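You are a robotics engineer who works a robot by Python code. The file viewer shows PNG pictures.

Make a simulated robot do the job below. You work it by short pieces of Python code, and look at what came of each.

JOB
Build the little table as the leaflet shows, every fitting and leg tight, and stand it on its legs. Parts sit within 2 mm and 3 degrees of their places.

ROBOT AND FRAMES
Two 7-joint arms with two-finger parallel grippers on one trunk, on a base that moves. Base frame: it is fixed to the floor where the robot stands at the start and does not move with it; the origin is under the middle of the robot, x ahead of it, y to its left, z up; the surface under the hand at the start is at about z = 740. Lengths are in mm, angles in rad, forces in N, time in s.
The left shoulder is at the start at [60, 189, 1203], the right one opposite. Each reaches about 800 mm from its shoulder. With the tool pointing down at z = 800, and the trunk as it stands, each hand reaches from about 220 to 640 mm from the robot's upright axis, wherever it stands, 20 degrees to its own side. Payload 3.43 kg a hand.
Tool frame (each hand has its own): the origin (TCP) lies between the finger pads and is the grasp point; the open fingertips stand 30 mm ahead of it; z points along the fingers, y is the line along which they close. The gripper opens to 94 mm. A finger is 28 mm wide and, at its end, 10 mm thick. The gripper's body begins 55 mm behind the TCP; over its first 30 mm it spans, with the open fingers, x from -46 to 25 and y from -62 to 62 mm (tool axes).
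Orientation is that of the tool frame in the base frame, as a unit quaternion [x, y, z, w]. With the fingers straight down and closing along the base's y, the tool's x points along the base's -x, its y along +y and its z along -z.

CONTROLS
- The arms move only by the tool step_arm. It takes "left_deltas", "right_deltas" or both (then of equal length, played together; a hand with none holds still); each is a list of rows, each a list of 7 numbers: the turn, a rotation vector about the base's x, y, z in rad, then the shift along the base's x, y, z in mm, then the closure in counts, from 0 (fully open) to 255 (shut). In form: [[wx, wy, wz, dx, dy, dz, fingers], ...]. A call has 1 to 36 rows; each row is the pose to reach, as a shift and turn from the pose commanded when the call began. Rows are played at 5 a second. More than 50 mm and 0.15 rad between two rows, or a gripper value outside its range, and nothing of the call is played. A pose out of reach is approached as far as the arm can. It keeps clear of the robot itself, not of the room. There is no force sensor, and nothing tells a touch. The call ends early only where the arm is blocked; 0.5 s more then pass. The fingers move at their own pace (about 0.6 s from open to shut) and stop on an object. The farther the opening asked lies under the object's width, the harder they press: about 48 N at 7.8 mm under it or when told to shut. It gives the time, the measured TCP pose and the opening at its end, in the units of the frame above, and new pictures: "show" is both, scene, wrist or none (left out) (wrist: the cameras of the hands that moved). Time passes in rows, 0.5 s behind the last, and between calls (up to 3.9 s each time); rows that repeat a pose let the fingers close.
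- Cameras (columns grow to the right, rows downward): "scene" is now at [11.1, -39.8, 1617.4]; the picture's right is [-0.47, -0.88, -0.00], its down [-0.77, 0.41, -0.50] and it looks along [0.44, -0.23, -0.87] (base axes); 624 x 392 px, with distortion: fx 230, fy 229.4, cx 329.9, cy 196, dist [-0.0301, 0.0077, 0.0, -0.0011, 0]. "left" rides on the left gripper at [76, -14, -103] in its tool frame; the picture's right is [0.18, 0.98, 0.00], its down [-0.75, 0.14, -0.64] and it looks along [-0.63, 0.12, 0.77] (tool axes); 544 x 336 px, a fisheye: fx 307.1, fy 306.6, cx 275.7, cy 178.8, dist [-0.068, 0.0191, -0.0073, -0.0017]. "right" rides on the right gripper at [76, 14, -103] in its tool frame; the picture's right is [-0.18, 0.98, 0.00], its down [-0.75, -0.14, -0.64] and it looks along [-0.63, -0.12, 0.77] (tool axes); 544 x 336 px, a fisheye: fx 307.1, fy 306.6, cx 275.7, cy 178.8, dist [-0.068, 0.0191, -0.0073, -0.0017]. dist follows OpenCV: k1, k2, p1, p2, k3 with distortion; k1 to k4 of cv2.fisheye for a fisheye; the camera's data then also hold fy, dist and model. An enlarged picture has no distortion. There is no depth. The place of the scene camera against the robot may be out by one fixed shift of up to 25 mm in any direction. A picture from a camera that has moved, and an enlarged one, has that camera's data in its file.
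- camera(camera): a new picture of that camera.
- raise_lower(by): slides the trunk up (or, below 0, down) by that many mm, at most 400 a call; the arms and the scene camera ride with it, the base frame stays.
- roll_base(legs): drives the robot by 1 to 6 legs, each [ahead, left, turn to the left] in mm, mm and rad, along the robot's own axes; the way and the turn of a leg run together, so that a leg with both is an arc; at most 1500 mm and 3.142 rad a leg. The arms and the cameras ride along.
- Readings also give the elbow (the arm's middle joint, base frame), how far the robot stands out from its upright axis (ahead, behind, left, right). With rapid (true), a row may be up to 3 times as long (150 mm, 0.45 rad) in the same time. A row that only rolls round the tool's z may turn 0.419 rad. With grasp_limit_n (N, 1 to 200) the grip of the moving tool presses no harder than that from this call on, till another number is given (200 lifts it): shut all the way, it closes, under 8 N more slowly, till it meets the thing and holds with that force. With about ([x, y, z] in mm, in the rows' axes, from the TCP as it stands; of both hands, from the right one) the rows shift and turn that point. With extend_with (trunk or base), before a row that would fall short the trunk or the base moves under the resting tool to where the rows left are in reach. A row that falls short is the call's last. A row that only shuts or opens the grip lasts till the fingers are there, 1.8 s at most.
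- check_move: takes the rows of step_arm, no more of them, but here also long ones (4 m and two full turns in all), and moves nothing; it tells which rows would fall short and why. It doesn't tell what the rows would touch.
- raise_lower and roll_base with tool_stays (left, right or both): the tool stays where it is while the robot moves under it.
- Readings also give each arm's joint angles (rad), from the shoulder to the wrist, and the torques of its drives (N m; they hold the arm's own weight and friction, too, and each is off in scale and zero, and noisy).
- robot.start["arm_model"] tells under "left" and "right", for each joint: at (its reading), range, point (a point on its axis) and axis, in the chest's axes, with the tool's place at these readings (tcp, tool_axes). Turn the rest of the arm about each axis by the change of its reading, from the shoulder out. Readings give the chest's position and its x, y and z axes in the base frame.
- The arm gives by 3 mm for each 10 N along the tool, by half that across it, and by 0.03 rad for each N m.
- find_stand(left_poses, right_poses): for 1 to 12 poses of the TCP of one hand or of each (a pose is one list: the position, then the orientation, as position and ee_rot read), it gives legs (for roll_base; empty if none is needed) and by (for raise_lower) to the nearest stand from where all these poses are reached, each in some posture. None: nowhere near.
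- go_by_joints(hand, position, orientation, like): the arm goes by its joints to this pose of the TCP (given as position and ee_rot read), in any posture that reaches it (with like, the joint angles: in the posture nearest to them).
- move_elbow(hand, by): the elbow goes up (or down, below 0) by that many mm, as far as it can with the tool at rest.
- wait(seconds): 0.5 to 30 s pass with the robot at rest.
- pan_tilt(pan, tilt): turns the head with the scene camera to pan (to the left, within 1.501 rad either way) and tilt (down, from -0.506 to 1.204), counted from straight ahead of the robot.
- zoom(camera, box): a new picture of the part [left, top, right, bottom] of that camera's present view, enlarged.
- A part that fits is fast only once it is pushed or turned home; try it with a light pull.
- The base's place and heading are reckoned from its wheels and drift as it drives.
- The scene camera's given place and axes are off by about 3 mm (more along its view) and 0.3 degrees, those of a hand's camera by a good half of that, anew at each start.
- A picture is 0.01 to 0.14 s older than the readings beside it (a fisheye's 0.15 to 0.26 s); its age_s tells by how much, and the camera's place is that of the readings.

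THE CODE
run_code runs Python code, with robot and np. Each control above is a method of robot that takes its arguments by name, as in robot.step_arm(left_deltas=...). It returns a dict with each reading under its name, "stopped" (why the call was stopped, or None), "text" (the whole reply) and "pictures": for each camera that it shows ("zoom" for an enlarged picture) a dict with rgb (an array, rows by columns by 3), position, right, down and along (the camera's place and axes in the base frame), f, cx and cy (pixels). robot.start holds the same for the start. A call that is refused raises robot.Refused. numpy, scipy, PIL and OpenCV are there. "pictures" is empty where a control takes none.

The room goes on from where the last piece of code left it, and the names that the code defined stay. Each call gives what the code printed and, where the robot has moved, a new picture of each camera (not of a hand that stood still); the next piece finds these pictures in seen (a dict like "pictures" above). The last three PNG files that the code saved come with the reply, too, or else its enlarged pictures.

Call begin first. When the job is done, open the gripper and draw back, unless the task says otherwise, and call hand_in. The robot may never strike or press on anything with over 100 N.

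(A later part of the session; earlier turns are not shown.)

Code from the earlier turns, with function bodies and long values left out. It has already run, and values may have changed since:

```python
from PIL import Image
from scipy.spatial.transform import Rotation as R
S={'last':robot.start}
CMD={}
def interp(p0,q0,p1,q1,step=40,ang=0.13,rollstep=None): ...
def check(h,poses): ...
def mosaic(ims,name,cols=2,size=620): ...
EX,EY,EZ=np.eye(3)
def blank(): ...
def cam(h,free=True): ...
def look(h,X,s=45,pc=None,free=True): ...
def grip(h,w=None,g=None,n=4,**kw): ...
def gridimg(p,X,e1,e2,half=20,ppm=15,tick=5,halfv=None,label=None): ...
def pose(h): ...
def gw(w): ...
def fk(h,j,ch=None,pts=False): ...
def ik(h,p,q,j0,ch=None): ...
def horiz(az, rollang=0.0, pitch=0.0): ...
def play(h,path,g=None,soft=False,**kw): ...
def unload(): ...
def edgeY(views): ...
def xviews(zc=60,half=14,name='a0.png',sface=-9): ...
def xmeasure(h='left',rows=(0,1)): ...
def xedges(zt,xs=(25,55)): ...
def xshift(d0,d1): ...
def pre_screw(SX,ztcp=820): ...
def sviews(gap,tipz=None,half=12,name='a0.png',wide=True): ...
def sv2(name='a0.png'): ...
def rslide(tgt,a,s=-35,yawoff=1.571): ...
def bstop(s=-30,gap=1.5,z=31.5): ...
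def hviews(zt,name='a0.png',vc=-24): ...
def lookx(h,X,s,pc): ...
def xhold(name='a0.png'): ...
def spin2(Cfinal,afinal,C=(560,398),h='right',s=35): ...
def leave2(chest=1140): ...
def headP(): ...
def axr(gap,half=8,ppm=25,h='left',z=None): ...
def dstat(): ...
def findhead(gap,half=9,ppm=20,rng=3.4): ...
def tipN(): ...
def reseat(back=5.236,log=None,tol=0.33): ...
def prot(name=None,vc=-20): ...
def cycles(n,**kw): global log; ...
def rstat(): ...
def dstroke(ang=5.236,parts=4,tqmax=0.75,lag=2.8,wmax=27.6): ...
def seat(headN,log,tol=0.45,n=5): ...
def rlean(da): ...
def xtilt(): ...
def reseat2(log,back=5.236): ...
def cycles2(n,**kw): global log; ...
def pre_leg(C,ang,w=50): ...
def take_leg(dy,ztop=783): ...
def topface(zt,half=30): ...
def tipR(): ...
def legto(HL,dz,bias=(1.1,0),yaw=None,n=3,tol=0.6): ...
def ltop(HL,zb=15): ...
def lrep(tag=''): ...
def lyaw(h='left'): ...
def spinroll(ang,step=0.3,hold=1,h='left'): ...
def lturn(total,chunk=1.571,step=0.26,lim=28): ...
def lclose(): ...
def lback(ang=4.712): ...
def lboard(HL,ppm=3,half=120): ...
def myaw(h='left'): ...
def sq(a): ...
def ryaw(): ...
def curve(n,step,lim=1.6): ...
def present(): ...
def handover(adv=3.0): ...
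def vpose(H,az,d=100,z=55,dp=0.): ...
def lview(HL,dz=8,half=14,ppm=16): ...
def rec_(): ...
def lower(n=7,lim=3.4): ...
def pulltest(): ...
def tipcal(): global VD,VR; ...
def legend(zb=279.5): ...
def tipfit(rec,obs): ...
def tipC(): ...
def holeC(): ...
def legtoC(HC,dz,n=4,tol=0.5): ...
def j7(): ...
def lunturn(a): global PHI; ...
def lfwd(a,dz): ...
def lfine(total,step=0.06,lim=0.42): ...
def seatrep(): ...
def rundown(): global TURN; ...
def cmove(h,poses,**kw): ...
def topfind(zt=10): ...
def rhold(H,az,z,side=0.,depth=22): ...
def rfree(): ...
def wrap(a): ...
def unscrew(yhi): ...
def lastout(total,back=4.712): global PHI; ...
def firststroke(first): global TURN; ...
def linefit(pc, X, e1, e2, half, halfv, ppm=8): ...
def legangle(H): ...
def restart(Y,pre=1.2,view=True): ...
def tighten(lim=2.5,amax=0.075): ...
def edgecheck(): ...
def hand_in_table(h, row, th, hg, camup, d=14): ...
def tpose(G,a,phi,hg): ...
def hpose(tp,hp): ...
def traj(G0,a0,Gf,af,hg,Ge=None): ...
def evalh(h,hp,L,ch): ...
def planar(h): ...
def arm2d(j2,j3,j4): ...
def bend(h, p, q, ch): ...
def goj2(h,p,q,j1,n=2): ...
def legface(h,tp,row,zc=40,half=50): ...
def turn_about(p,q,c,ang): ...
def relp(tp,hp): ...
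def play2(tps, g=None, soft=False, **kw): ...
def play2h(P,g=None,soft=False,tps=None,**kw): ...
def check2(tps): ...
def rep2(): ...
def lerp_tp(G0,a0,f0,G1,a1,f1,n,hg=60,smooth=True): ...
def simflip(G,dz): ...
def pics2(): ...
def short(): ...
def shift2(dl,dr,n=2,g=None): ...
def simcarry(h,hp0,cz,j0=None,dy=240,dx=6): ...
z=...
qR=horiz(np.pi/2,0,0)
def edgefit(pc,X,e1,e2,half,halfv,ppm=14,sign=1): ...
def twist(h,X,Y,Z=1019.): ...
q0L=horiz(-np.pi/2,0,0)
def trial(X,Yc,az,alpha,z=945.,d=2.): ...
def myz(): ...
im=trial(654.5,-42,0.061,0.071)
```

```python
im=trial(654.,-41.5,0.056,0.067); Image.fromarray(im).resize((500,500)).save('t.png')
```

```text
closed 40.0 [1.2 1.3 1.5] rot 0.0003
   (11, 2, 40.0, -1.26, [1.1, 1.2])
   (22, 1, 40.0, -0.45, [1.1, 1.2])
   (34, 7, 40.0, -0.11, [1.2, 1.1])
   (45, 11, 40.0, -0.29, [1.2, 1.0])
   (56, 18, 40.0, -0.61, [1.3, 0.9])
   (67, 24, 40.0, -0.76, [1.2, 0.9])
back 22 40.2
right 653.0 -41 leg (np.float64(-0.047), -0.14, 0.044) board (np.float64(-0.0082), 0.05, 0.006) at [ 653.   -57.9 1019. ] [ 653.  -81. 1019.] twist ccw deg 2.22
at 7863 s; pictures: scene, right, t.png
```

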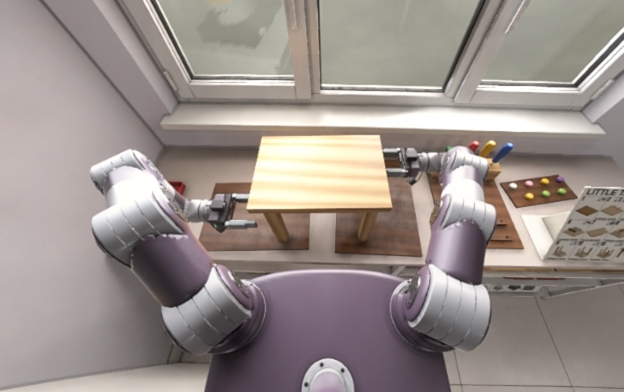

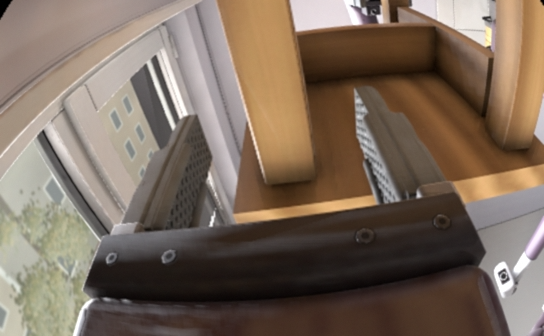

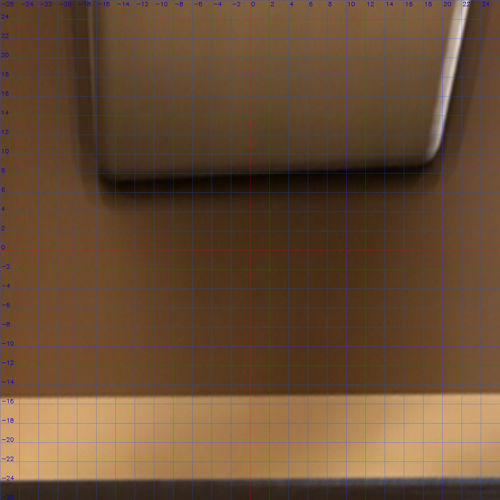

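```python
def trial(X,Yc,az,alpha,z=945.,d=2.,verbose=True):
    # alpha>0 eases the leg, alpha<0 tightens it
    c=np.array([X,Yc,z]); q=horiz(np.pi/2+az,0,0); zt=q.apply(EZ)
    cmove('right',[(c-70*zt,q)],step=15,ang=0.05)
    cmove('right',[(c-d*zt,q)],step=10,hold=2)
    grip('right',w=46,n=3); w0=grip('right',g=255,n=4)
    p0,q0=CMD['right']; y0=myz(); out=[]; print('closed',w0,(pose('right')[0]-p0).round(1),'rot',round(y0-az,4))
    n=int(np.ceil(abs(alpha)/0.012))
    for a in np.arange(1,n+1)/n*alpha:
        r=play('right',[turn_about(p0,q0,c,-a)]*1)
        out.append((round(a*1000),round((y0-myz())*1000),r['right_grip_width']))
    print(out)
    e=0.005*np.sign(alpha)
    play('right',[turn_about(p0,q0,c,-a) for a in np.linspace(alpha,e,4)]+[turn_about(p0,q0,c,-e)]*2)
    print('back',round((y0-myz())*1000),S['last']['right_grip_width'])
    grip('right',w=50,n=3); grip('right',w=76,n=3)
    cmove('right',[(c-70*zt,q)],step=12)
    cmove('right',[(np.array([X-1,-112,958.]),qR)],step=15,hold=4)
    return twist('right',X-1,-41)
im=trial(654.5,-41.5,0.047,-0.080); Image.fromarray(im).resize((500,500)).save('t.png')
```

```text
closed 39.8 [-0.4 -1.3  1.8] rot -0.0009
[(-11, 1, 39.8), (-23, -3, 39.8), (-34, -6, 39.8), (-46, -13, 39.8), (-57, -25, 40.0), (-69, -25, 40.0), (-80, -36, 40.0)]
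back -20 40.0
right 653.5 -41 leg (np.float64(-0.061), -0.13, 0.044) board (np.float64(-0.0098), 0.05, 0.007) at [ 653.5  -58.5 1019. ] [ 653.5  -81.6 1019. ] twist ccw deg 2.93
at 7877 s; pictures: scene, right, t.png
```

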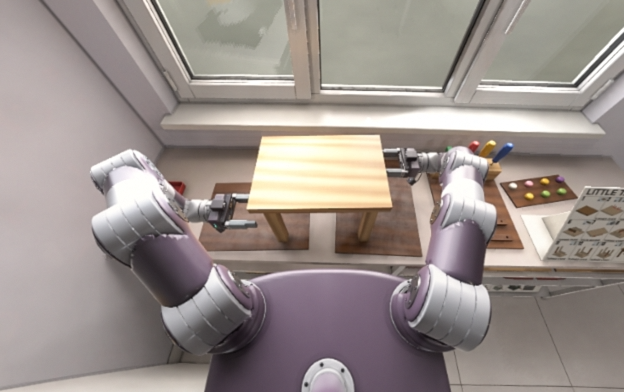

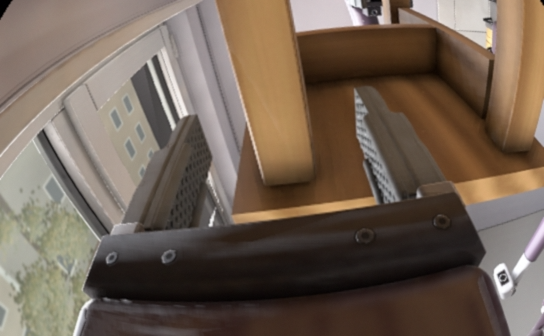

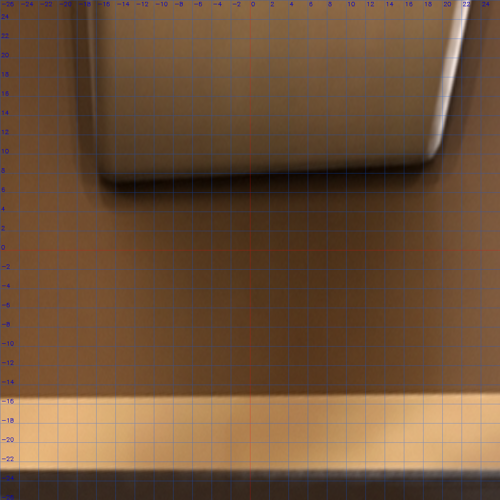

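```python
im=trial(654.5,-42,0.061,0.056); Image.fromarray(im).resize((500,500)).save('t.png')
```

```text
closed 40.0 [ 0.8 -0.1 -0.1] rot -0.0008
[(11, 2, 40.0), (22, 2, 40.0), (34, 7, 40.0), (45, 9, 40.0), (56, 18, 40.2)]
back 18 39.9
right 653.5 -41 leg (np.float64(-0.0528), -0.11, 0.046) board (np.float64(-0.0069), 0.06, 0.007) at [ 653.5  -57.6 1019. ] [ 653.5  -80.8 1019. ] twist ccw deg 2.63
at 7890 s; pictures: scene, right, t.png
```

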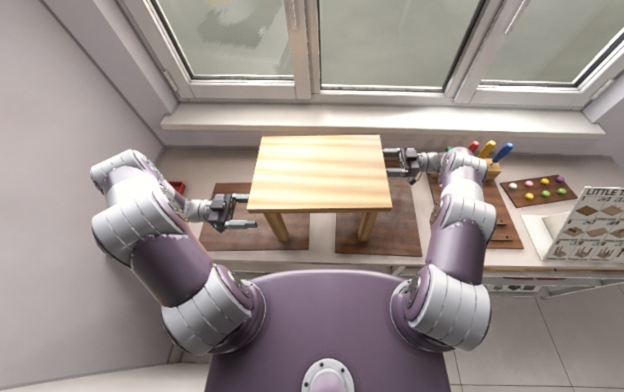

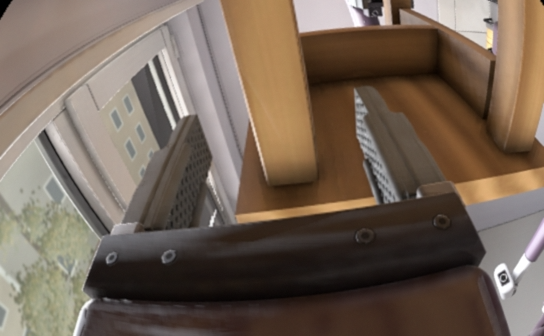

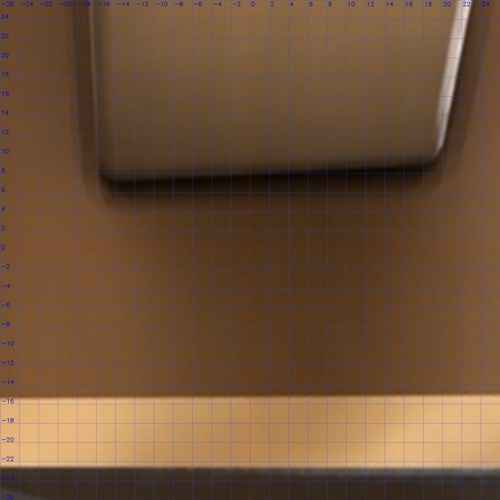

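```python
cmove('right',[(np.array([463,-112,958.]),qR)],step=15,hold=4)
im0=twist('right',463,-41)
im=trial(464.3,-41.5,0.068,0.068); mosaic([im0,im],'t.png',size=450)
```

```text
right 463 -41 leg (np.float64(-0.0714), -0.28, 0.077) board (np.float64(-0.0099), 0.06, 0.007) at [ 463.   -59.1 1019. ] [ 463.   -82.2 1019. ] twist ccw deg 3.52
closed 39.8 [-0.8  0.4  0.7] rot -0.0046
[(11, -1, 39.8), (23, 2, 39.8), (34, 2, 39.8), (45, 9, 39.8), (57, 18, 39.8), (68, 20, 40.2)]
back 18 40.1
right 463.3 -41 leg (np.float64(-0.0602), -0.26, 0.062) board (np.float64(-0.008), 0.02, 0.006) at [ 463.3  -58.9 1019. ] [ 463.3  -82.1 1019. ] twist ccw deg 2.99
at 7908 s; pictures: scene, right, t.png
```

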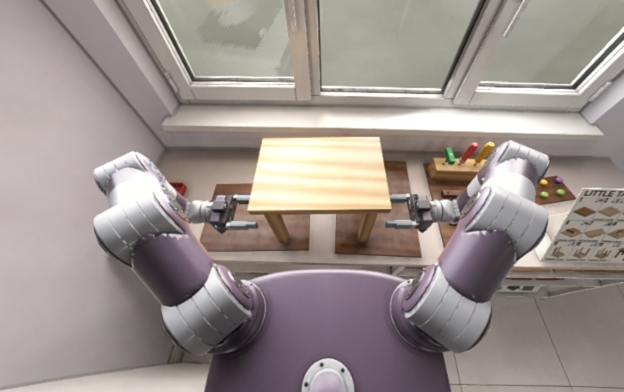

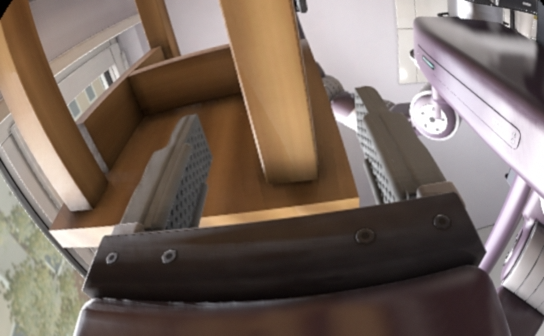

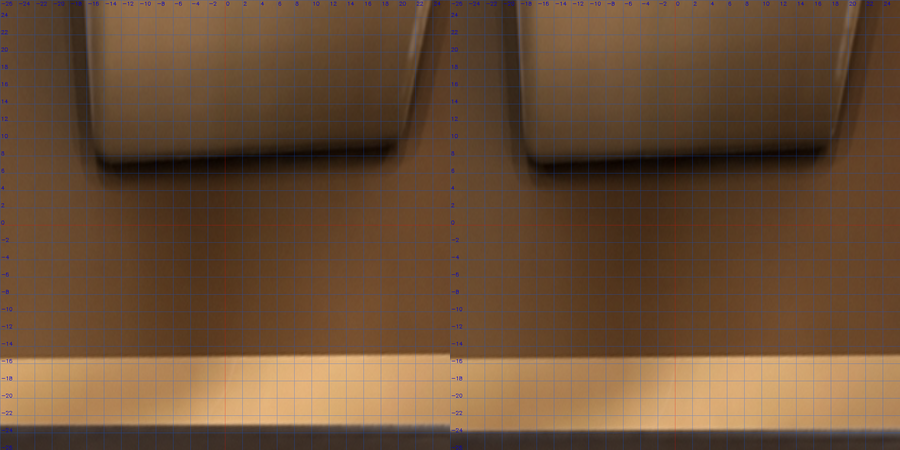

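```python
im=trial(463.8,-41.5,0.060,0.057); mosaic([im0,im],'t.png',size=450)
```

```text
closed 40.1 [ 0.1 -1.1  1.4] rot -0.0017
[(11, 2, 40.1), (23, 5, 40.1), (34, 5, 40.1), (46, 11, 40.1), (57, 17, 40.3)]
back 20 39.8
right 462.8 -41 leg (np.float64(-0.0543), -0.27, 0.066) board (np.float64(-0.0057), -0.02, 0.006) at [ 462.8  -58.5 1019. ] [ 462.8  -81.9 1019. ] twist ccw deg 2.78
at 7921 s; pictures: scene, right, t.png
```

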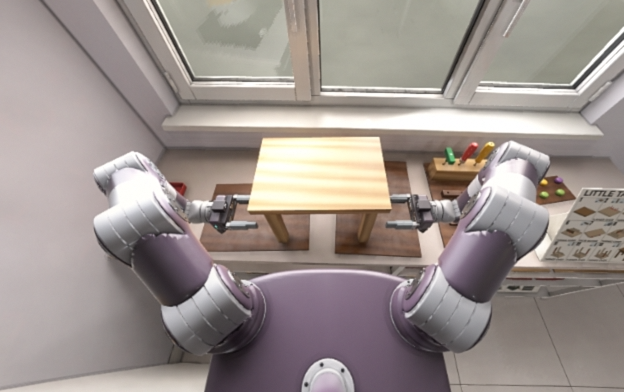

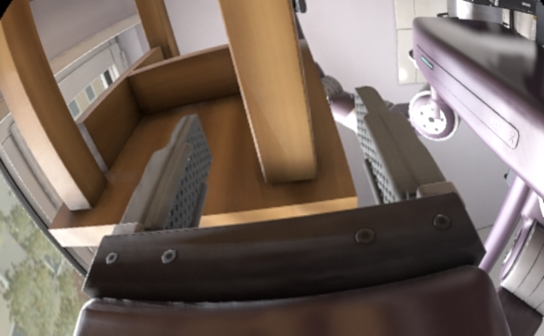

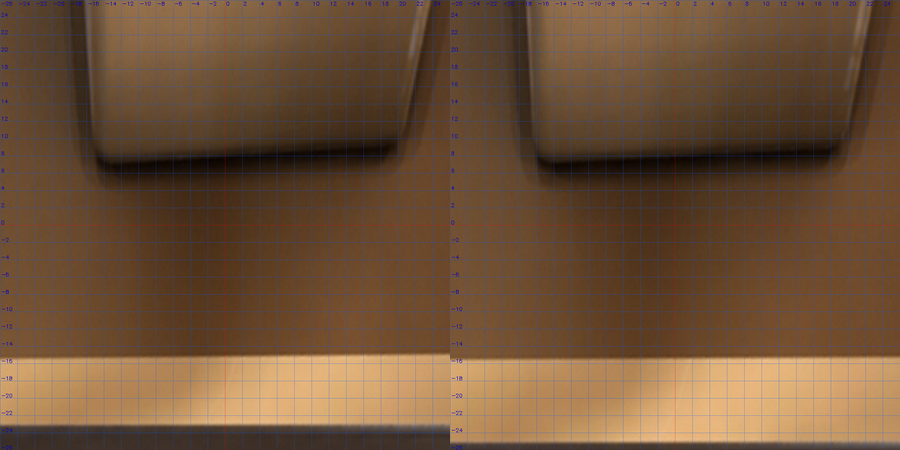

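```python
cmove('right',[(np.array([653.5,-112,958.]),qR)],step=15)
cR2=np.array([654.5,-42,950.]); qR2=horiz(np.pi/2+0.053,0,0); ztR=qR2.apply(EZ)
cmove('right',[(cR2-70*ztR,qR2)],step=15,ang=0.05); cmove('right',[(cR2-6*ztR,qR2)],step=10,hold=3)
qL2=horiz(-np.pi/2+0.005,0,0.55)
cmove('left',[(np.array([461.5,322,925.]),qL2)],step=15,ang=0.06); cmove('left',[(np.array([461.5,269,900.]),qL2)],step=10,hold=4)
rep2()
XL=np.array([461.5,274.,895.]); XR=np.array([654.5,-60,955.])
zl=look('left',XL,110,free=False); zr=look('right',XR,110,free=False)
mosaic([gridimg(zl,XL,EX,-EZ,50,6,4,label='left leg face, right=+X'),gridimg(zr,XR,EX,-EZ,50,6,4,label='right leg face, right=+X')],'m.png')
```

```text
left p [460.6 268.3 900.3] err [-0.9 -0.7  0.3] rot(W) [ 5. -2.  7.] w 76.2 j [0.53, 0.72, 0.73, 1.58, -2.15, -1.07, 0.1] tq [-0.4, -9.9, -7.7, -1.3, 0.2, -1.4, -0.0]
right p [655.4 -49.9 949.9] err [ 0.6 -1.9 -0.1] rot(W) [-1.  1. -3.] w 76.1 j [0.3, 1.49, 0.13, 0.85, -1.85, -1.78, 0.64] tq [0.4, -20.5, -7.6, -2.0, 0.6, -1.2, -0.1]
chest 1168.7 t 7931.5
at 7932 s; pictures: scene, right, left, m.png
```

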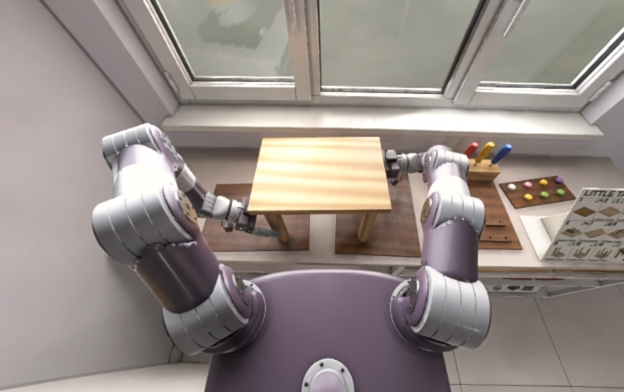

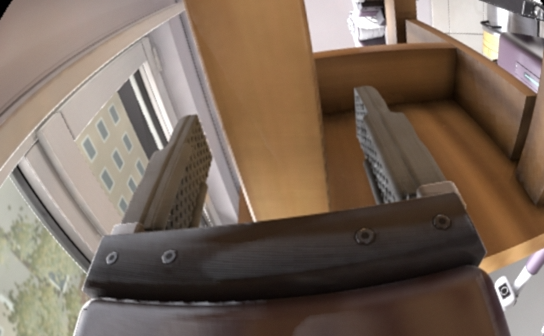

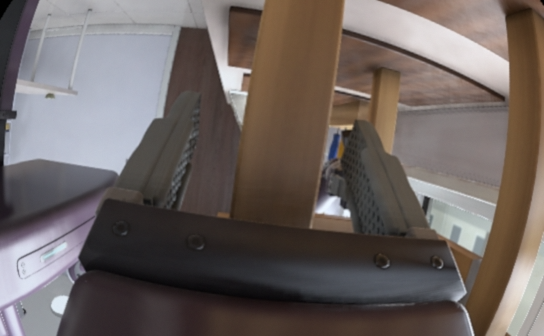

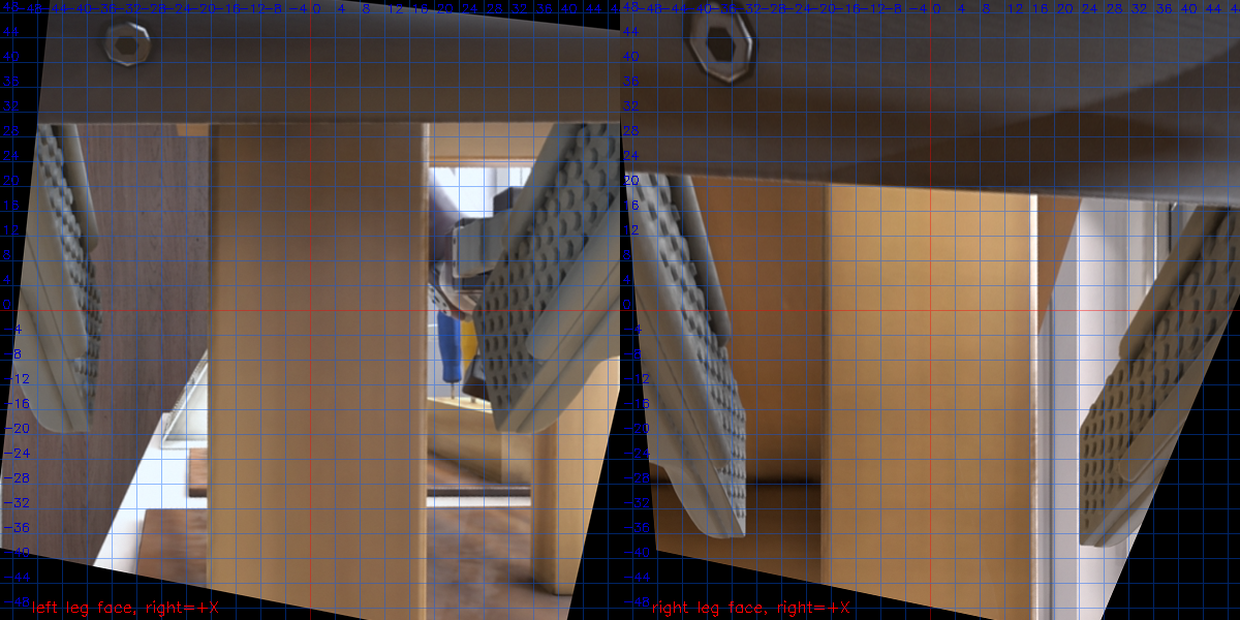

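```python
shift2([1.3,0,0],[-0.8,0,0],n=2)
shift2([0,0,0],[0,0,0],n=3,g=gw(46)); shift2([0,0,0],[0,0,0],n=4,g=255); rep2()
GS=np.array([558.,107.,957.])
tps=tpose(GS,0,np.pi,60); S['tp']=tps
HP={h:relp(tps,((CMD[h][0]+pose(h)[0])/2,CMD[h][1])) for h in ('left','right')}
GE=np.array([566.,348.,957.])
LA1=lerp_tp(GS,0,np.pi,GS+[0,0,22],0,np.pi,3); LA2=lerp_tp(GS+[0,0,22],0,np.pi,GE+[0,0,22],0,np.pi,14); LA3=lerp_tp(GE+[0,0,22],0,np.pi,GE+[0,0,-8],0,np.pi,3)
print(check2(LA1+LA2+LA3))
REF={h:robot.camera(camera=h)['pictures'][h]['rgb'] for h in ('left','right')}
blank()
```

```text
left p [462.5 269.9 899.5] err [-0.3  0.9 -0.5] rot(W) [6. 0. 4.] w 40.0 j [0.53, 0.73, 0.72, 1.58, -2.15, -1.08, 0.11] tq [-0.5, -10.2, -8.3, -1.5, 0.8, -1.5, 0.1]
right p [653.7 -49.5 950.7] err [-0.3 -1.5  0.7] rot(W) [-2.  3. -1.] w 39.8 j [0.3, 1.49, 0.13, 0.85, -1.85, -1.78, 0.64] tq [0.4, -21.0, -7.6, -2.0, 0.7, -1.2, -0.1]
chest 1170.5 t 7934.4
every row is in reach
at 7934 s; pictures: scene, right, left, n.png
```

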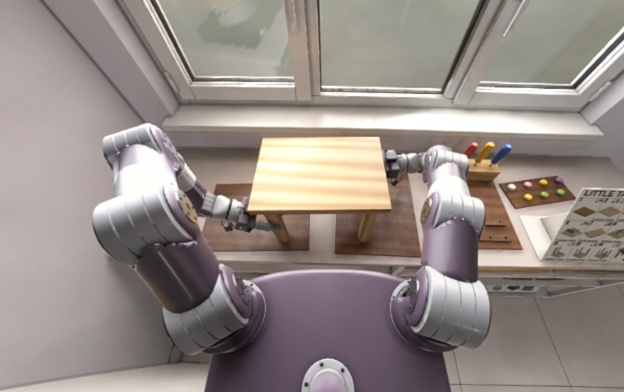

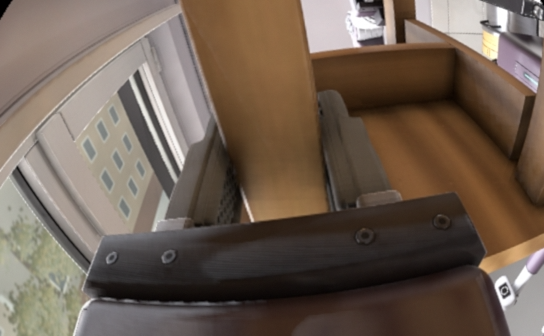

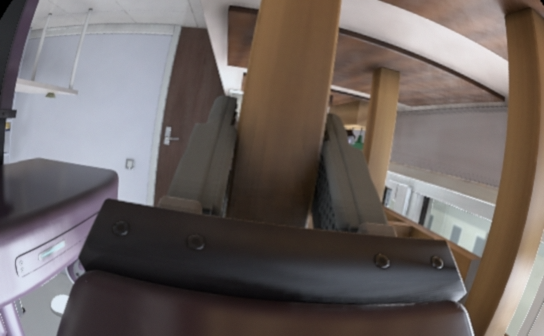

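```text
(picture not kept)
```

```python
for dz in (4,8,12):
    play2([tpose(GS+[0,0,dz],0,np.pi,60)]*2)
play2(lerp_tp(GS+[0,0,12],0,np.pi,GS+[0,0,22],0,np.pi,3)); rep2()
GM=(GS+GE)/2+[0,0,22]
L=lerp_tp(GS+[0,0,22],0,np.pi,GM,0,np.pi,16); play2(L+[L[-1]]*2); rep2(); pics2()
```

```text
left p [462.6 269.6 920.7] err [-0.   0.2 -1. ] rot(W) [-0. -1.  4.] w 40.0 j [0.54, 0.66, 0.72, 1.63, -2.16, -1.09, 0.12] tq [-0.1, -11.7, -9.5, -1.0, 0.3, -3.7, 0.0]
right p [654.6 -47.2 971.8] err [ 0.7  1.6 -0.6] rot(W) [-6.  2. -1.] w 39.8 j [0.3, 1.38, 0.16, 0.94, -1.86, -1.78, 0.62] tq [2.2, -30.2, -12.4, -3.8, 2.6, -5.1, 0.1]
chest 1169.1 t 7938.5
left p [467.5 391.1 920.7] err [ 0.8  1.2 -1. ] rot(W) [-2. -1.  2.] w 40.0 j [0.78, 0.84, 0.55, 1.4, -2.46, -1.29, 0.26] tq [0.4, -15.1, -11.2, -2.0, 1.0, -3.5, 0.2]
right p [658.8  72.1 973.2] err [1.  0.4 0.9] rot(W) [-4.  1. -2.] w 39.8 j [0.07, 1.31, 0.22, 1.04, -1.67, -1.63, 0.57] tq [1.7, -30.4, -12.7, -4.2, 2.4, -5.3, 0.2]
chest 1169.9 t 7942.9
at 7943 s; pictures: scene, right, left, m.png
```

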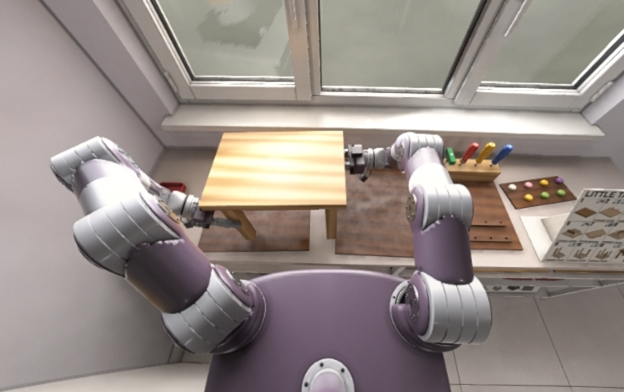

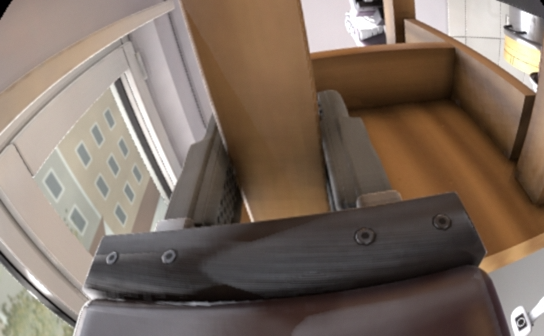

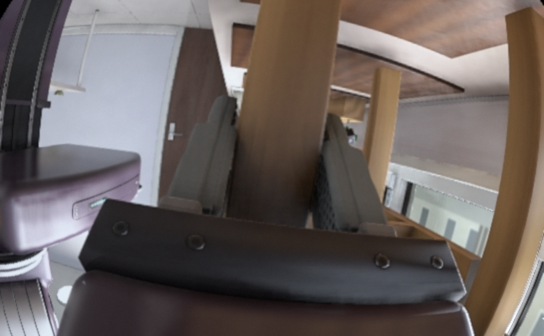

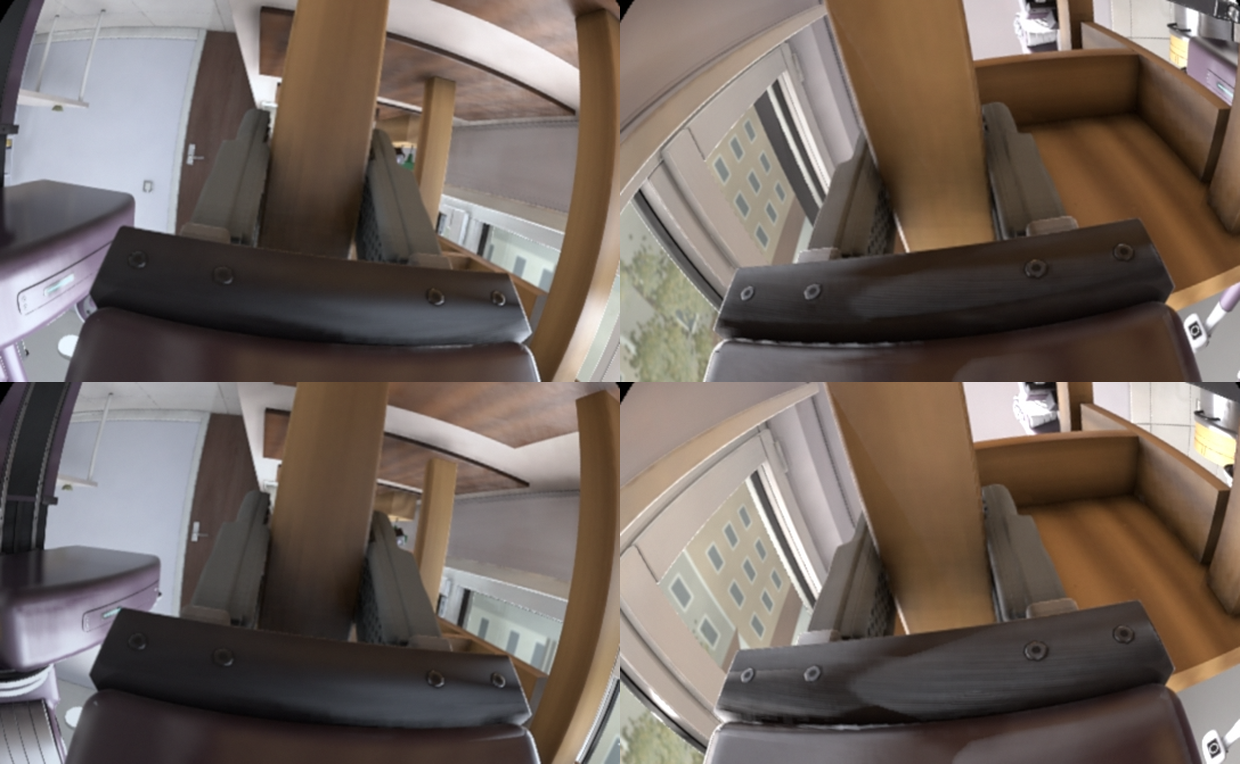

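```python
def tposeR(G,th):
    Rt=R.from_euler('x',th)*R.from_euler('y',np.pi); return np.array(G,float)-Rt.apply([0,0,60.]),Rt
ss=(1-np.cos(np.pi*np.arange(1,17)/16))/2
L=[tposeR(GM+(GE+[0,0,14]-GM)*s,0.012*s) for s in ss]
t=check2(L); print(t); assert 'every row' in t
play2(L+[L[-1]]*2); rep2()
pc=cam('scene')
Image.fromarray(gridimg(pc,np.array([570,330,746.5]),-EY,-EX,330,2,50,halfv=220)).save('g.png')
```

```text
every row is in reach
left p [469.6 510.1 916. ] err [-1.  -1.1  0.3] rot(W) [ 1. -2.  3.] w 40.0 j [0.94, 1.14, 0.32, 1.01, -2.62, -1.57, 0.37] tq [0.2, -17.0, -14.1, -4.1, 1.9, -3.3, 0.3]
right p [661.6 191.7 963.8] err [-0.2 -0.7  1.3] rot(W) [ 0.  1. -4.] w 39.8 j [-0.17, 1.39, 0.19, 0.94, -1.46, -1.51, 0.62] tq [0.6, -32.6, -13.4, -4.8, 2.4, -4.9, 0.2]
chest 1170.1 t 7946.6
at 7947 s; pictures: scene, right, left, g.png
```

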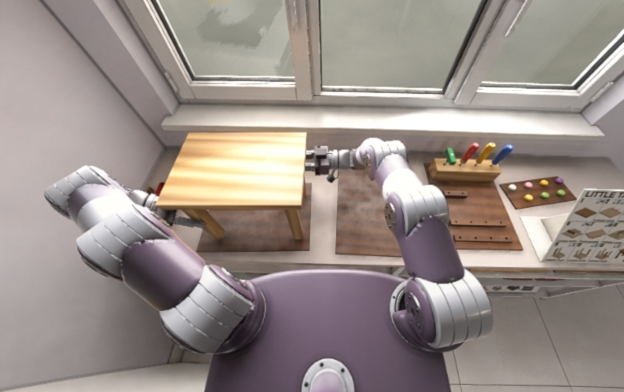

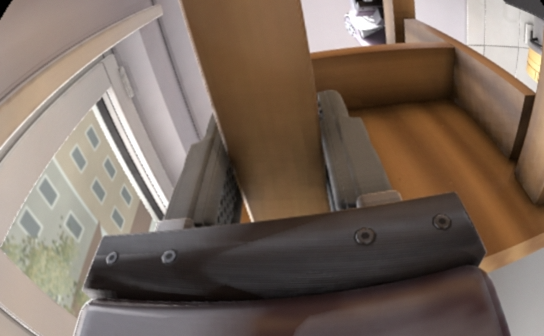

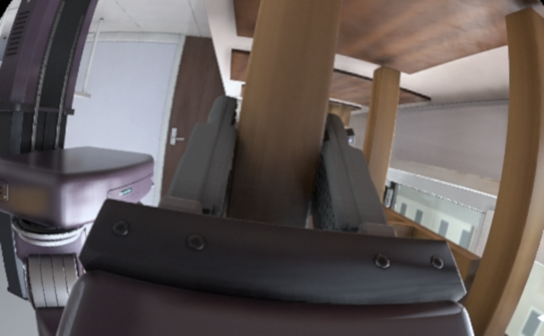

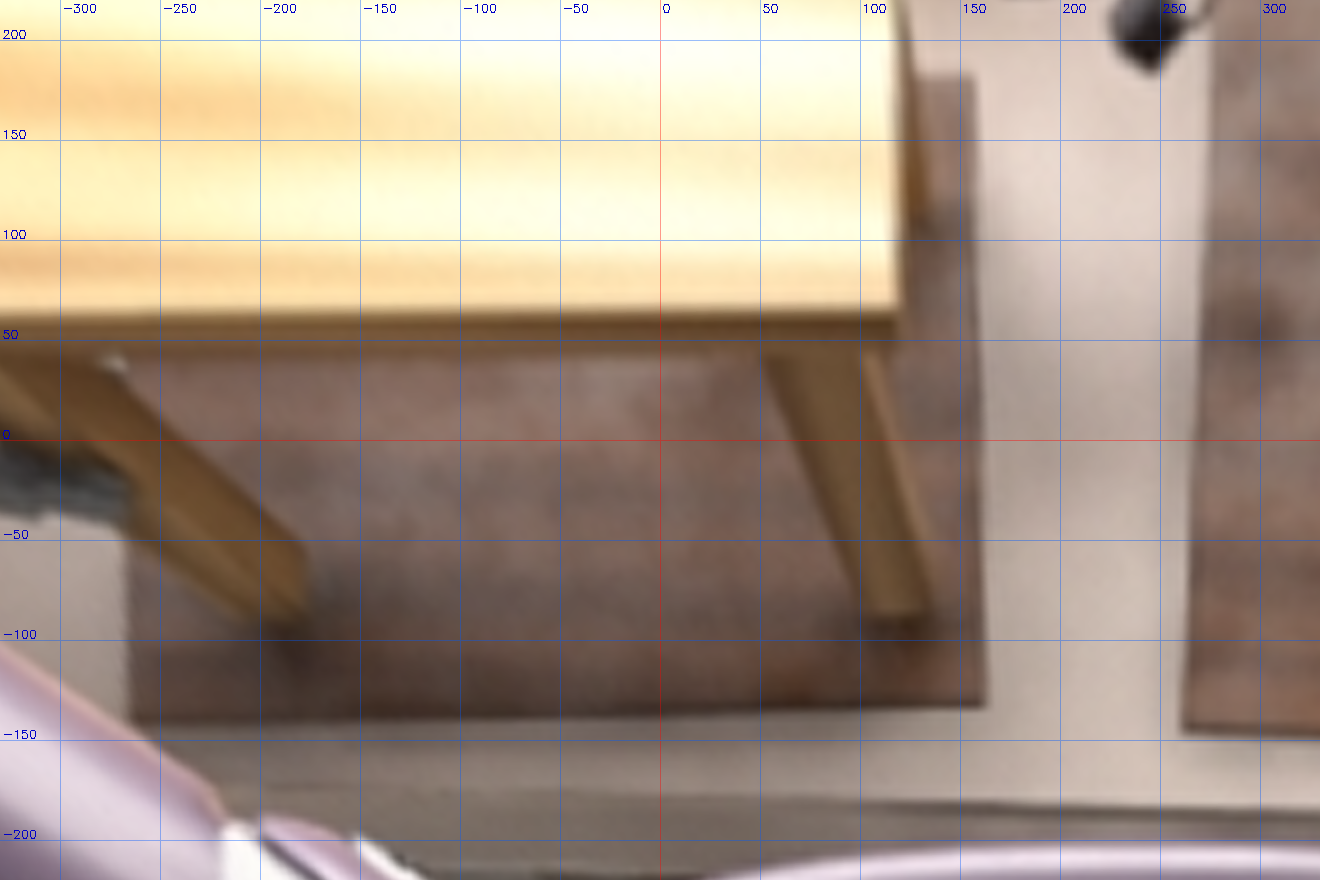

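```python
for dz in (10,6,3,1,-1,-3,-4.5,-6,-7.5,-9):
    r=play2([tposeR(GE+[0,0,dz],0.012)]*2); print(dz,end=' '); short()
    if r['left_joint torques'][5]>-2.1 and r['right_joint torques'][5]>-2.2: break
    if max(pose(h)[0][2]-CMD[h][0][2] for h in CMD)>5: break
rep2(); blank()
```

```text
10 L z 912.8 err 1.1 tq2 -18.0 tq6 -3.3 | R z 957.6 err -0.9 tq2 -33.1 tq6 -4.9
6 L z 906.5 err -1.2 tq2 -17.9 tq6 -3.1 | R z 954.5 err 0.0 tq2 -32.1 tq6 -4.9
3 L z 902.9 err -1.8 tq2 -17.5 tq6 -3.2 | R z 951.4 err -0.1 tq2 -33.4 tq6 -4.9
1 L z 902.1 err -0.6 tq2 -17.5 tq6 -3.0 | R z 949.7 err 0.2 tq2 -33.1 tq6 -5.0
-1 L z 900.8 err 0.1 tq2 -17.3 tq6 -3.0 | R z 947.1 err -0.4 tq2 -32.8 tq6 -5.0
-3 L z 900.7 err 2.0 tq2 -15.8 tq6 -1.9 | R z 947.0 err 1.5 tq2 -31.0 tq6 -4.6
-4.5 L z 900.7 err 3.5 tq2 -14.1 tq6 -1.4 | R z 946.7 err 2.7 tq2 -30.3 tq6 -4.2
-6 L z 900.7 err 5.0 tq2 -12.3 tq6 -0.6 | R z 946.7 err 4.2 tq2 -25.1 tq6 -2.8
-7.5 L z 900.7 err 6.5 tq2 -11.3 tq6 0.9 | R z 946.7 err 5.7 tq2 -21.1 tq6 -2.0
left p [469.7 510.9 900.7] err [-0.9 -0.2  6.5] rot(W) [4. 1. 0.] w 40.0 j [0.94, 1.21, 0.3, 0.96, -2.62, -1.57, 0.37] tq [4.3, -11.3, -9.5, -3.6, -1.2, 0.9, 0.1]
right p [661.3 191.1 946.7] err [-0.6 -1.2  5.7] rot(W) [ 3.  3. -1.] w 39.8 j [-0.18, 1.47, 0.17, 0.87, -1.46, -1.51, 0.63] tq [0.6, -21.1, -8.0, -2.4, 0.6, -2.0, 0.0]
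chest 1169.0 t 7952.1
at 7952 s; pictures: scene, right, left, n.png
```

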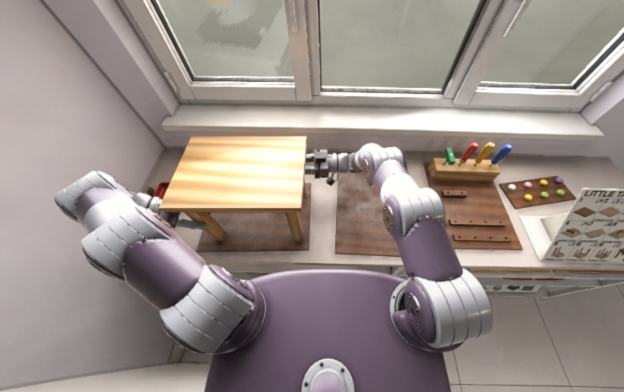

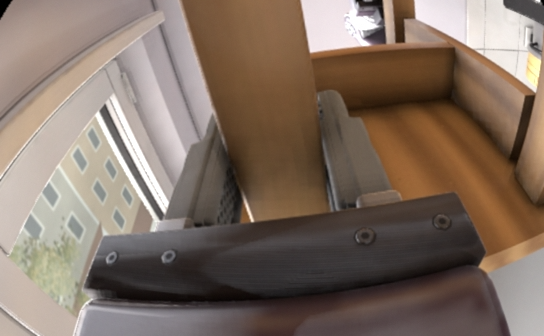

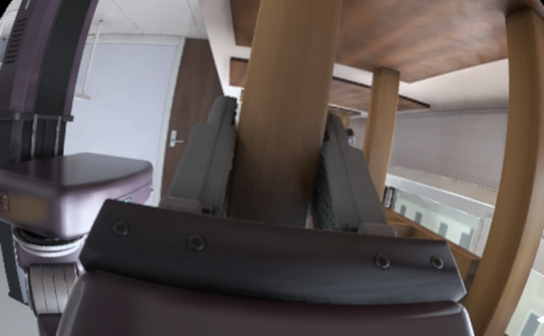

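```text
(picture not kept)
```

```python
shift2([0,0,3],[0,0,1],n=2); short()
shift2([0,0,0],[0,0,0],n=3,g=gw(50)); shift2([0,0,0],[0,0,0],n=3,g=gw(78)); rep2()
zr_=CMD['right'][1].apply(EZ)
pR=interp(*CMD['right'],CMD['right'][0]-64*zr_,CMD['right'][1],10)
pL=interp(*CMD['left'],CMD['left'][0]+np.array([-2,52,26.]),CMD['left'][1],10)
print(check('right',pR)); print(check('left',pL))
blank()
```

```text
L z 900.7 err 3.5 tq2 -13.8 tq6 -0.6 | R z 946.7 err 4.7 tq2 -22.3 tq6 -2.1
left p [469.5 511.1 896.2] err [-1.2  0.  -1. ] rot(W) [3. 4. 1.] w 78.1 j [0.94, 1.22, 0.3, 0.96, -2.62, -1.57, 0.37] tq [-0.5, -12.6, -9.7, -2.8, 0.5, -1.4, -0.0]
right p [661.1 191.  943.5] err [-0.8 -1.3  1.5] rot(W) [ 2. -3. -1.] w 78.3 j [-0.17, 1.48, 0.16, 0.86, -1.46, -1.51, 0.63] tq [0.4, -21.1, -7.8, -2.3, 0.7, -1.2, -0.1]
chest 1170.1 t 7955.4
every row is in reach
every row is in reach
at 7955 s; pictures: scene, right, left, n.png
```

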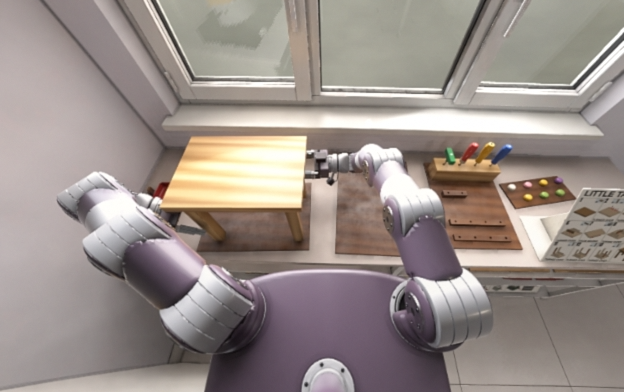

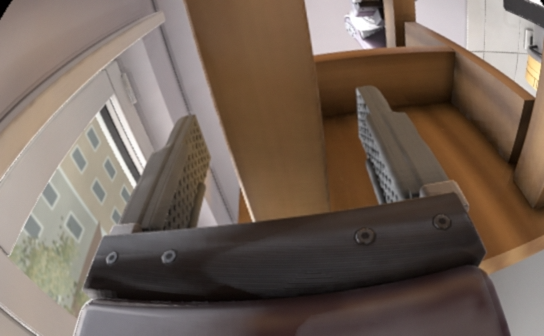

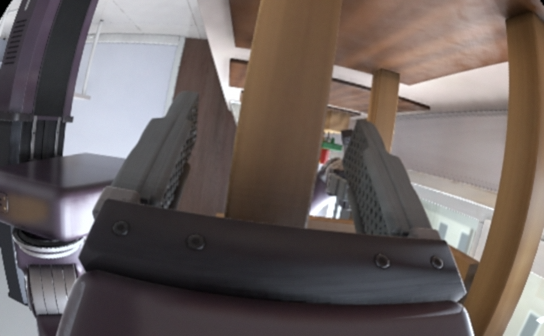

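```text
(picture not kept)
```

```python
play('right',pR+[pR[-1]]); play('left',pL+[pL[-1]]*3)
cmove('right',[(np.array([661,129,955.]),qR)],step=15,hold=4)
ims=[twist('right',661,199,1016.)]
cmove('right',[(np.array([471,129,955.]),qR)],step=15,hold=4)
ims.append(twist('right',471,199,1016.)); rep2()
mosaic(ims,'t.png',size=450)
```

```text
right 661 199 leg (np.float64(-0.0522), -0.01, 0.03) board (np.float64(-0.0037), 0.02, 0.009) at [ 661.   182.9 1016. ] [ 661.   159.7 1016. ] twist ccw deg 2.78
right 471 199 leg (np.float64(-0.0467), -0.4, 0.168) board (np.float64(-0.0029), -0.03, 0.007) at [ 471.  183. 1016.] [ 471.   159.7 1016. ] twist ccw deg 2.51
left p [468.6 563.2 923.6] err [-0.1  0.1  0.4] rot(W) [3. 2. 1.] w 78.1 j [1.0, 1.39, 0.14, 0.73, -2.66, -1.78, 0.44] tq [-0.4, -14.0, -10.3, -3.2, 0.5, -1.3, -0.1]
right p [470.6 128.2 955.6] err [-0.4 -0.8  0.6] rot(W) [-1. -1. -1.] w 78.3 j [-0.08, 0.98, 0.62, 1.65, -1.48, -1.58, -0.11] tq [0.6, -15.0, -4.9, 0.1, -0.1, -1.4, -0.0]
chest 1179.1 t 7963.7
at 7964 s; pictures: scene, right, left, t.png
```

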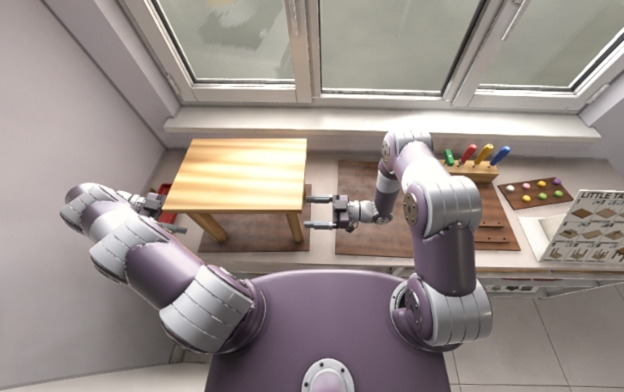

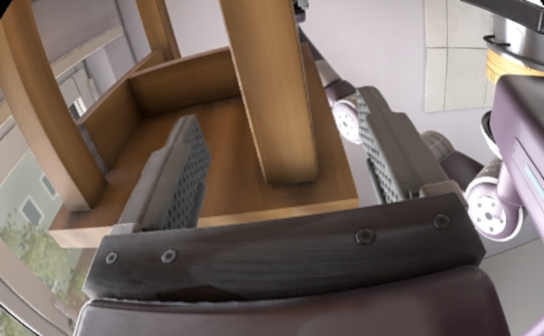

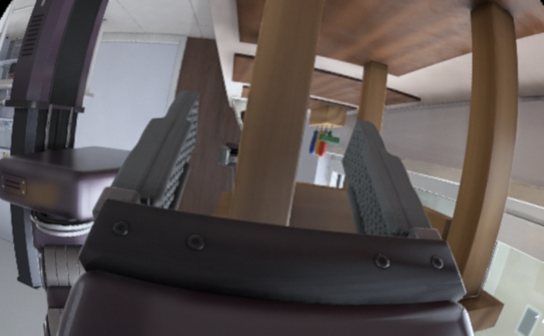

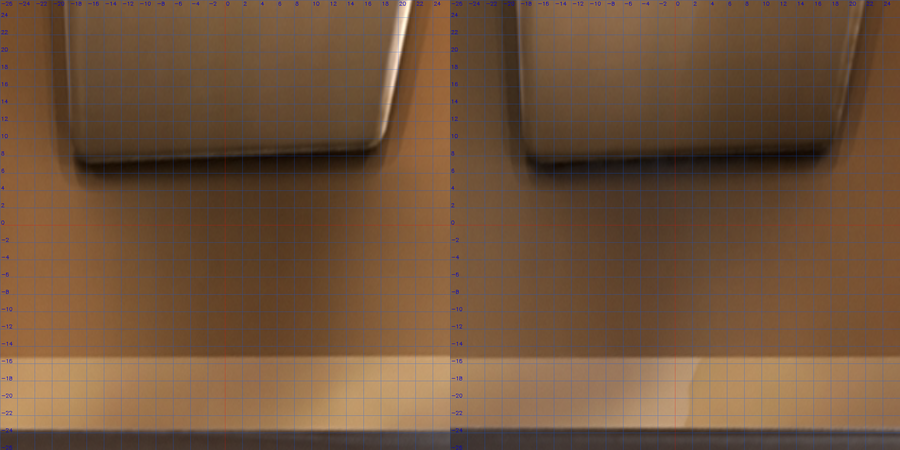

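```python
pL=interp(*CMD['left'],np.array([420,592,935.]),horiz(-np.pi/2,0,0.7),12,0.05)
pL+=interp(*pL[-1],np.array([365,600,950.]),horiz(-np.pi/2,0,0.9),15,0.06)
pL+=interp(*pL[-1],np.array([335,600,1110.]),horiz(-np.pi/2,0,1.0),20,0.06)
t=check('left',pL); print(t); assert 'every row' in t
play('left',pL+[pL[-1]]*2)
cmove('right',[(np.array([520,-10,930.]),horiz(np.pi/2,0,0.3))],step=15,ang=0.06,hold=4); rep2()
z=robot.camera(camera='right')['pictures']['right']['rgb']
Image.fromarray(z[::-1,::-1]).resize((1088,672),Image.LANCZOS).save('r.png')
r=robot.camera(camera='scene'); Image.fromarray(r['pictures']['scene']['rgb']).resize((1248,784),Image.LANCZOS).save('s.png')
```

```text
left hand would fall short: row 9, 10, 11, 12, 13, 14, 15, 16, 17, 18 (row 9: joint 5 at its end (1 is at the shoulder); short by 12.0 mm and 0.035 rad; no clear posture reaches the last pose from here; it does with the base -71.0 mm ahead and 71.0 to the left; it does with the tool turned by [0.087, -0.227, 0.105] rad about the base axes; with extend_with the robot looks for a place from which the rows are in reach)
Traceback (most recent call last):
  File "code593", line 4, in <module>
    t=check('left',pL); print(t); assert 'every row' in t
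                                         ^^^^^^^^^^^^^^^^
AssertionError
at 7964 s; pictures: scene
```

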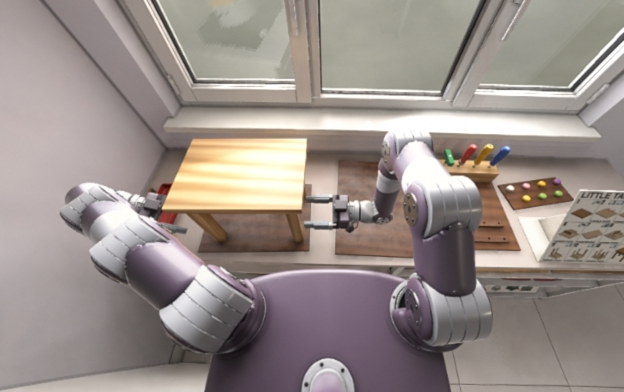

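```python
for azs in ((0.1,0.35,0.55),(0.15,0.5,0.8),(-0.05,-0.1,-0.2)):
    pL=interp(*CMD['left'],np.array([420,592,935.]),horiz(-np.pi/2+azs[0],0,0.6),12,0.05)
    pL+=interp(*pL[-1],np.array([360,595,950.]),horiz(-np.pi/2+azs[1],0,0.7),15,0.06)
    pL+=interp(*pL[-1],np.array([335,590,1100.]),horiz(-np.pi/2+azs[2],0,0.7),20,0.06)
    t=check('left',pL); print(azs,len(pL),t)
    if 'every row' in t: break
j=np.array(S['last']['left_joint angles'])
for p,q in pL[::3]+[pL[-1]]:
    j,e=ik('left',p,q,j); P_=fk('left',j,pts=True)[2]; print(p.round(0),j.round(2),round(e,1),'elbow',P_[3].round(0),'wrist',P_[5].round(0))
blank()
```

```text
(0.1, 0.35, 0.55) 18 every row is in reach
[459. 569. 926.] [ 1.02  1.34  0.17  0.77 -2.66 -1.75  0.43] 0.0 elbow [ 337.  548. 1188.] wrist [ 455.  741. 1036.]
[430. 586. 933.] [ 1.1   1.27  0.2   0.84 -2.69 -1.71  0.4 ] 0.0 elbow [ 315.  558. 1205.] wrist [ 416.  756. 1047.]
[396. 593. 941.] [ 1.19  1.11  0.29  1.   -2.69 -1.58  0.38] 0.0 elbow [ 287.  562. 1241.] wrist [ 364.  754. 1063.]
[360. 595. 950.] [ 1.29  0.95  0.37  1.17 -2.67 -1.43  0.37] 0.0 elbow [ 254.  559. 1277.] wrist [ 306.  742. 1082.]
[ 351.  593. 1006.] [ 1.33  0.78  0.37  1.29 -2.65 -1.46  0.41] 0.0 elbow [ 238.  542. 1324.] wrist [ 286.  736. 1138.]
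[ 341.  591. 1062.] [ 1.36  0.63  0.35  1.38 -2.62 -1.52  0.47] 0.0 elbow [ 223.  520. 1364.] wrist [ 266.  729. 1195.]
[ 335.  590. 1100.] [ 1.39  0.55  0.33  1.42 -2.61 -1.56  0.52] 0.0 elbow [ 214.  503. 1388.] wrist [ 253.  724. 1232.]
at 7964 s; pictures: scene, n.png
```

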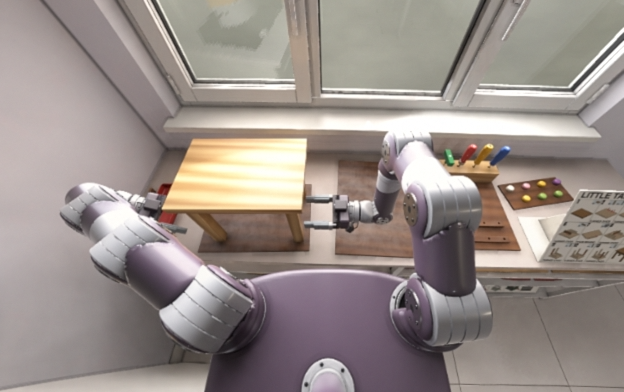

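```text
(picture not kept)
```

```python
play('left',pL+[pL[-1]]*2)
cmove('right',[(np.array([530,-20,930.]),horiz(np.pi/2,0,0.35))],step=15,ang=0.06,hold=4); rep2()
z=robot.camera(camera='right')['pictures']['right']['rgb']
Image.fromarray(z[::-1,::-1]).resize((1088,672),Image.LANCZOS).save('r.png')
r=robot.camera(camera='scene'); Image.fromarray(r['pictures']['scene']['rgb']).resize((1248,784),Image.LANCZOS).save('s.png')
```

```text
left p [ 333.1  590.8 1099.7] err [-1.9  0.8 -0.3] rot(W) [ 1. -4.  1.] w 78.1 j [1.4, 0.56, 0.34, 1.4, -2.61, -1.57, 0.51] tq [-0.1, -10.5, -9.9, -2.9, 0.6, -1.2, -0.0]
right p [530.5 -20.  932.2] err [ 0.5 -0.   2.2] rot(W) [-3.  0. -2.] w 78.3 j [0.3, 0.94, 0.48, 1.56, -1.92, -1.27, 0.17] tq [0.5, -16.5, -5.8, -0.4, 0.2, -1.3, -0.1]
chest 1179.2 t 7971.0
at 7971 s; pictures: scene, right, left, r.png, s.png
```

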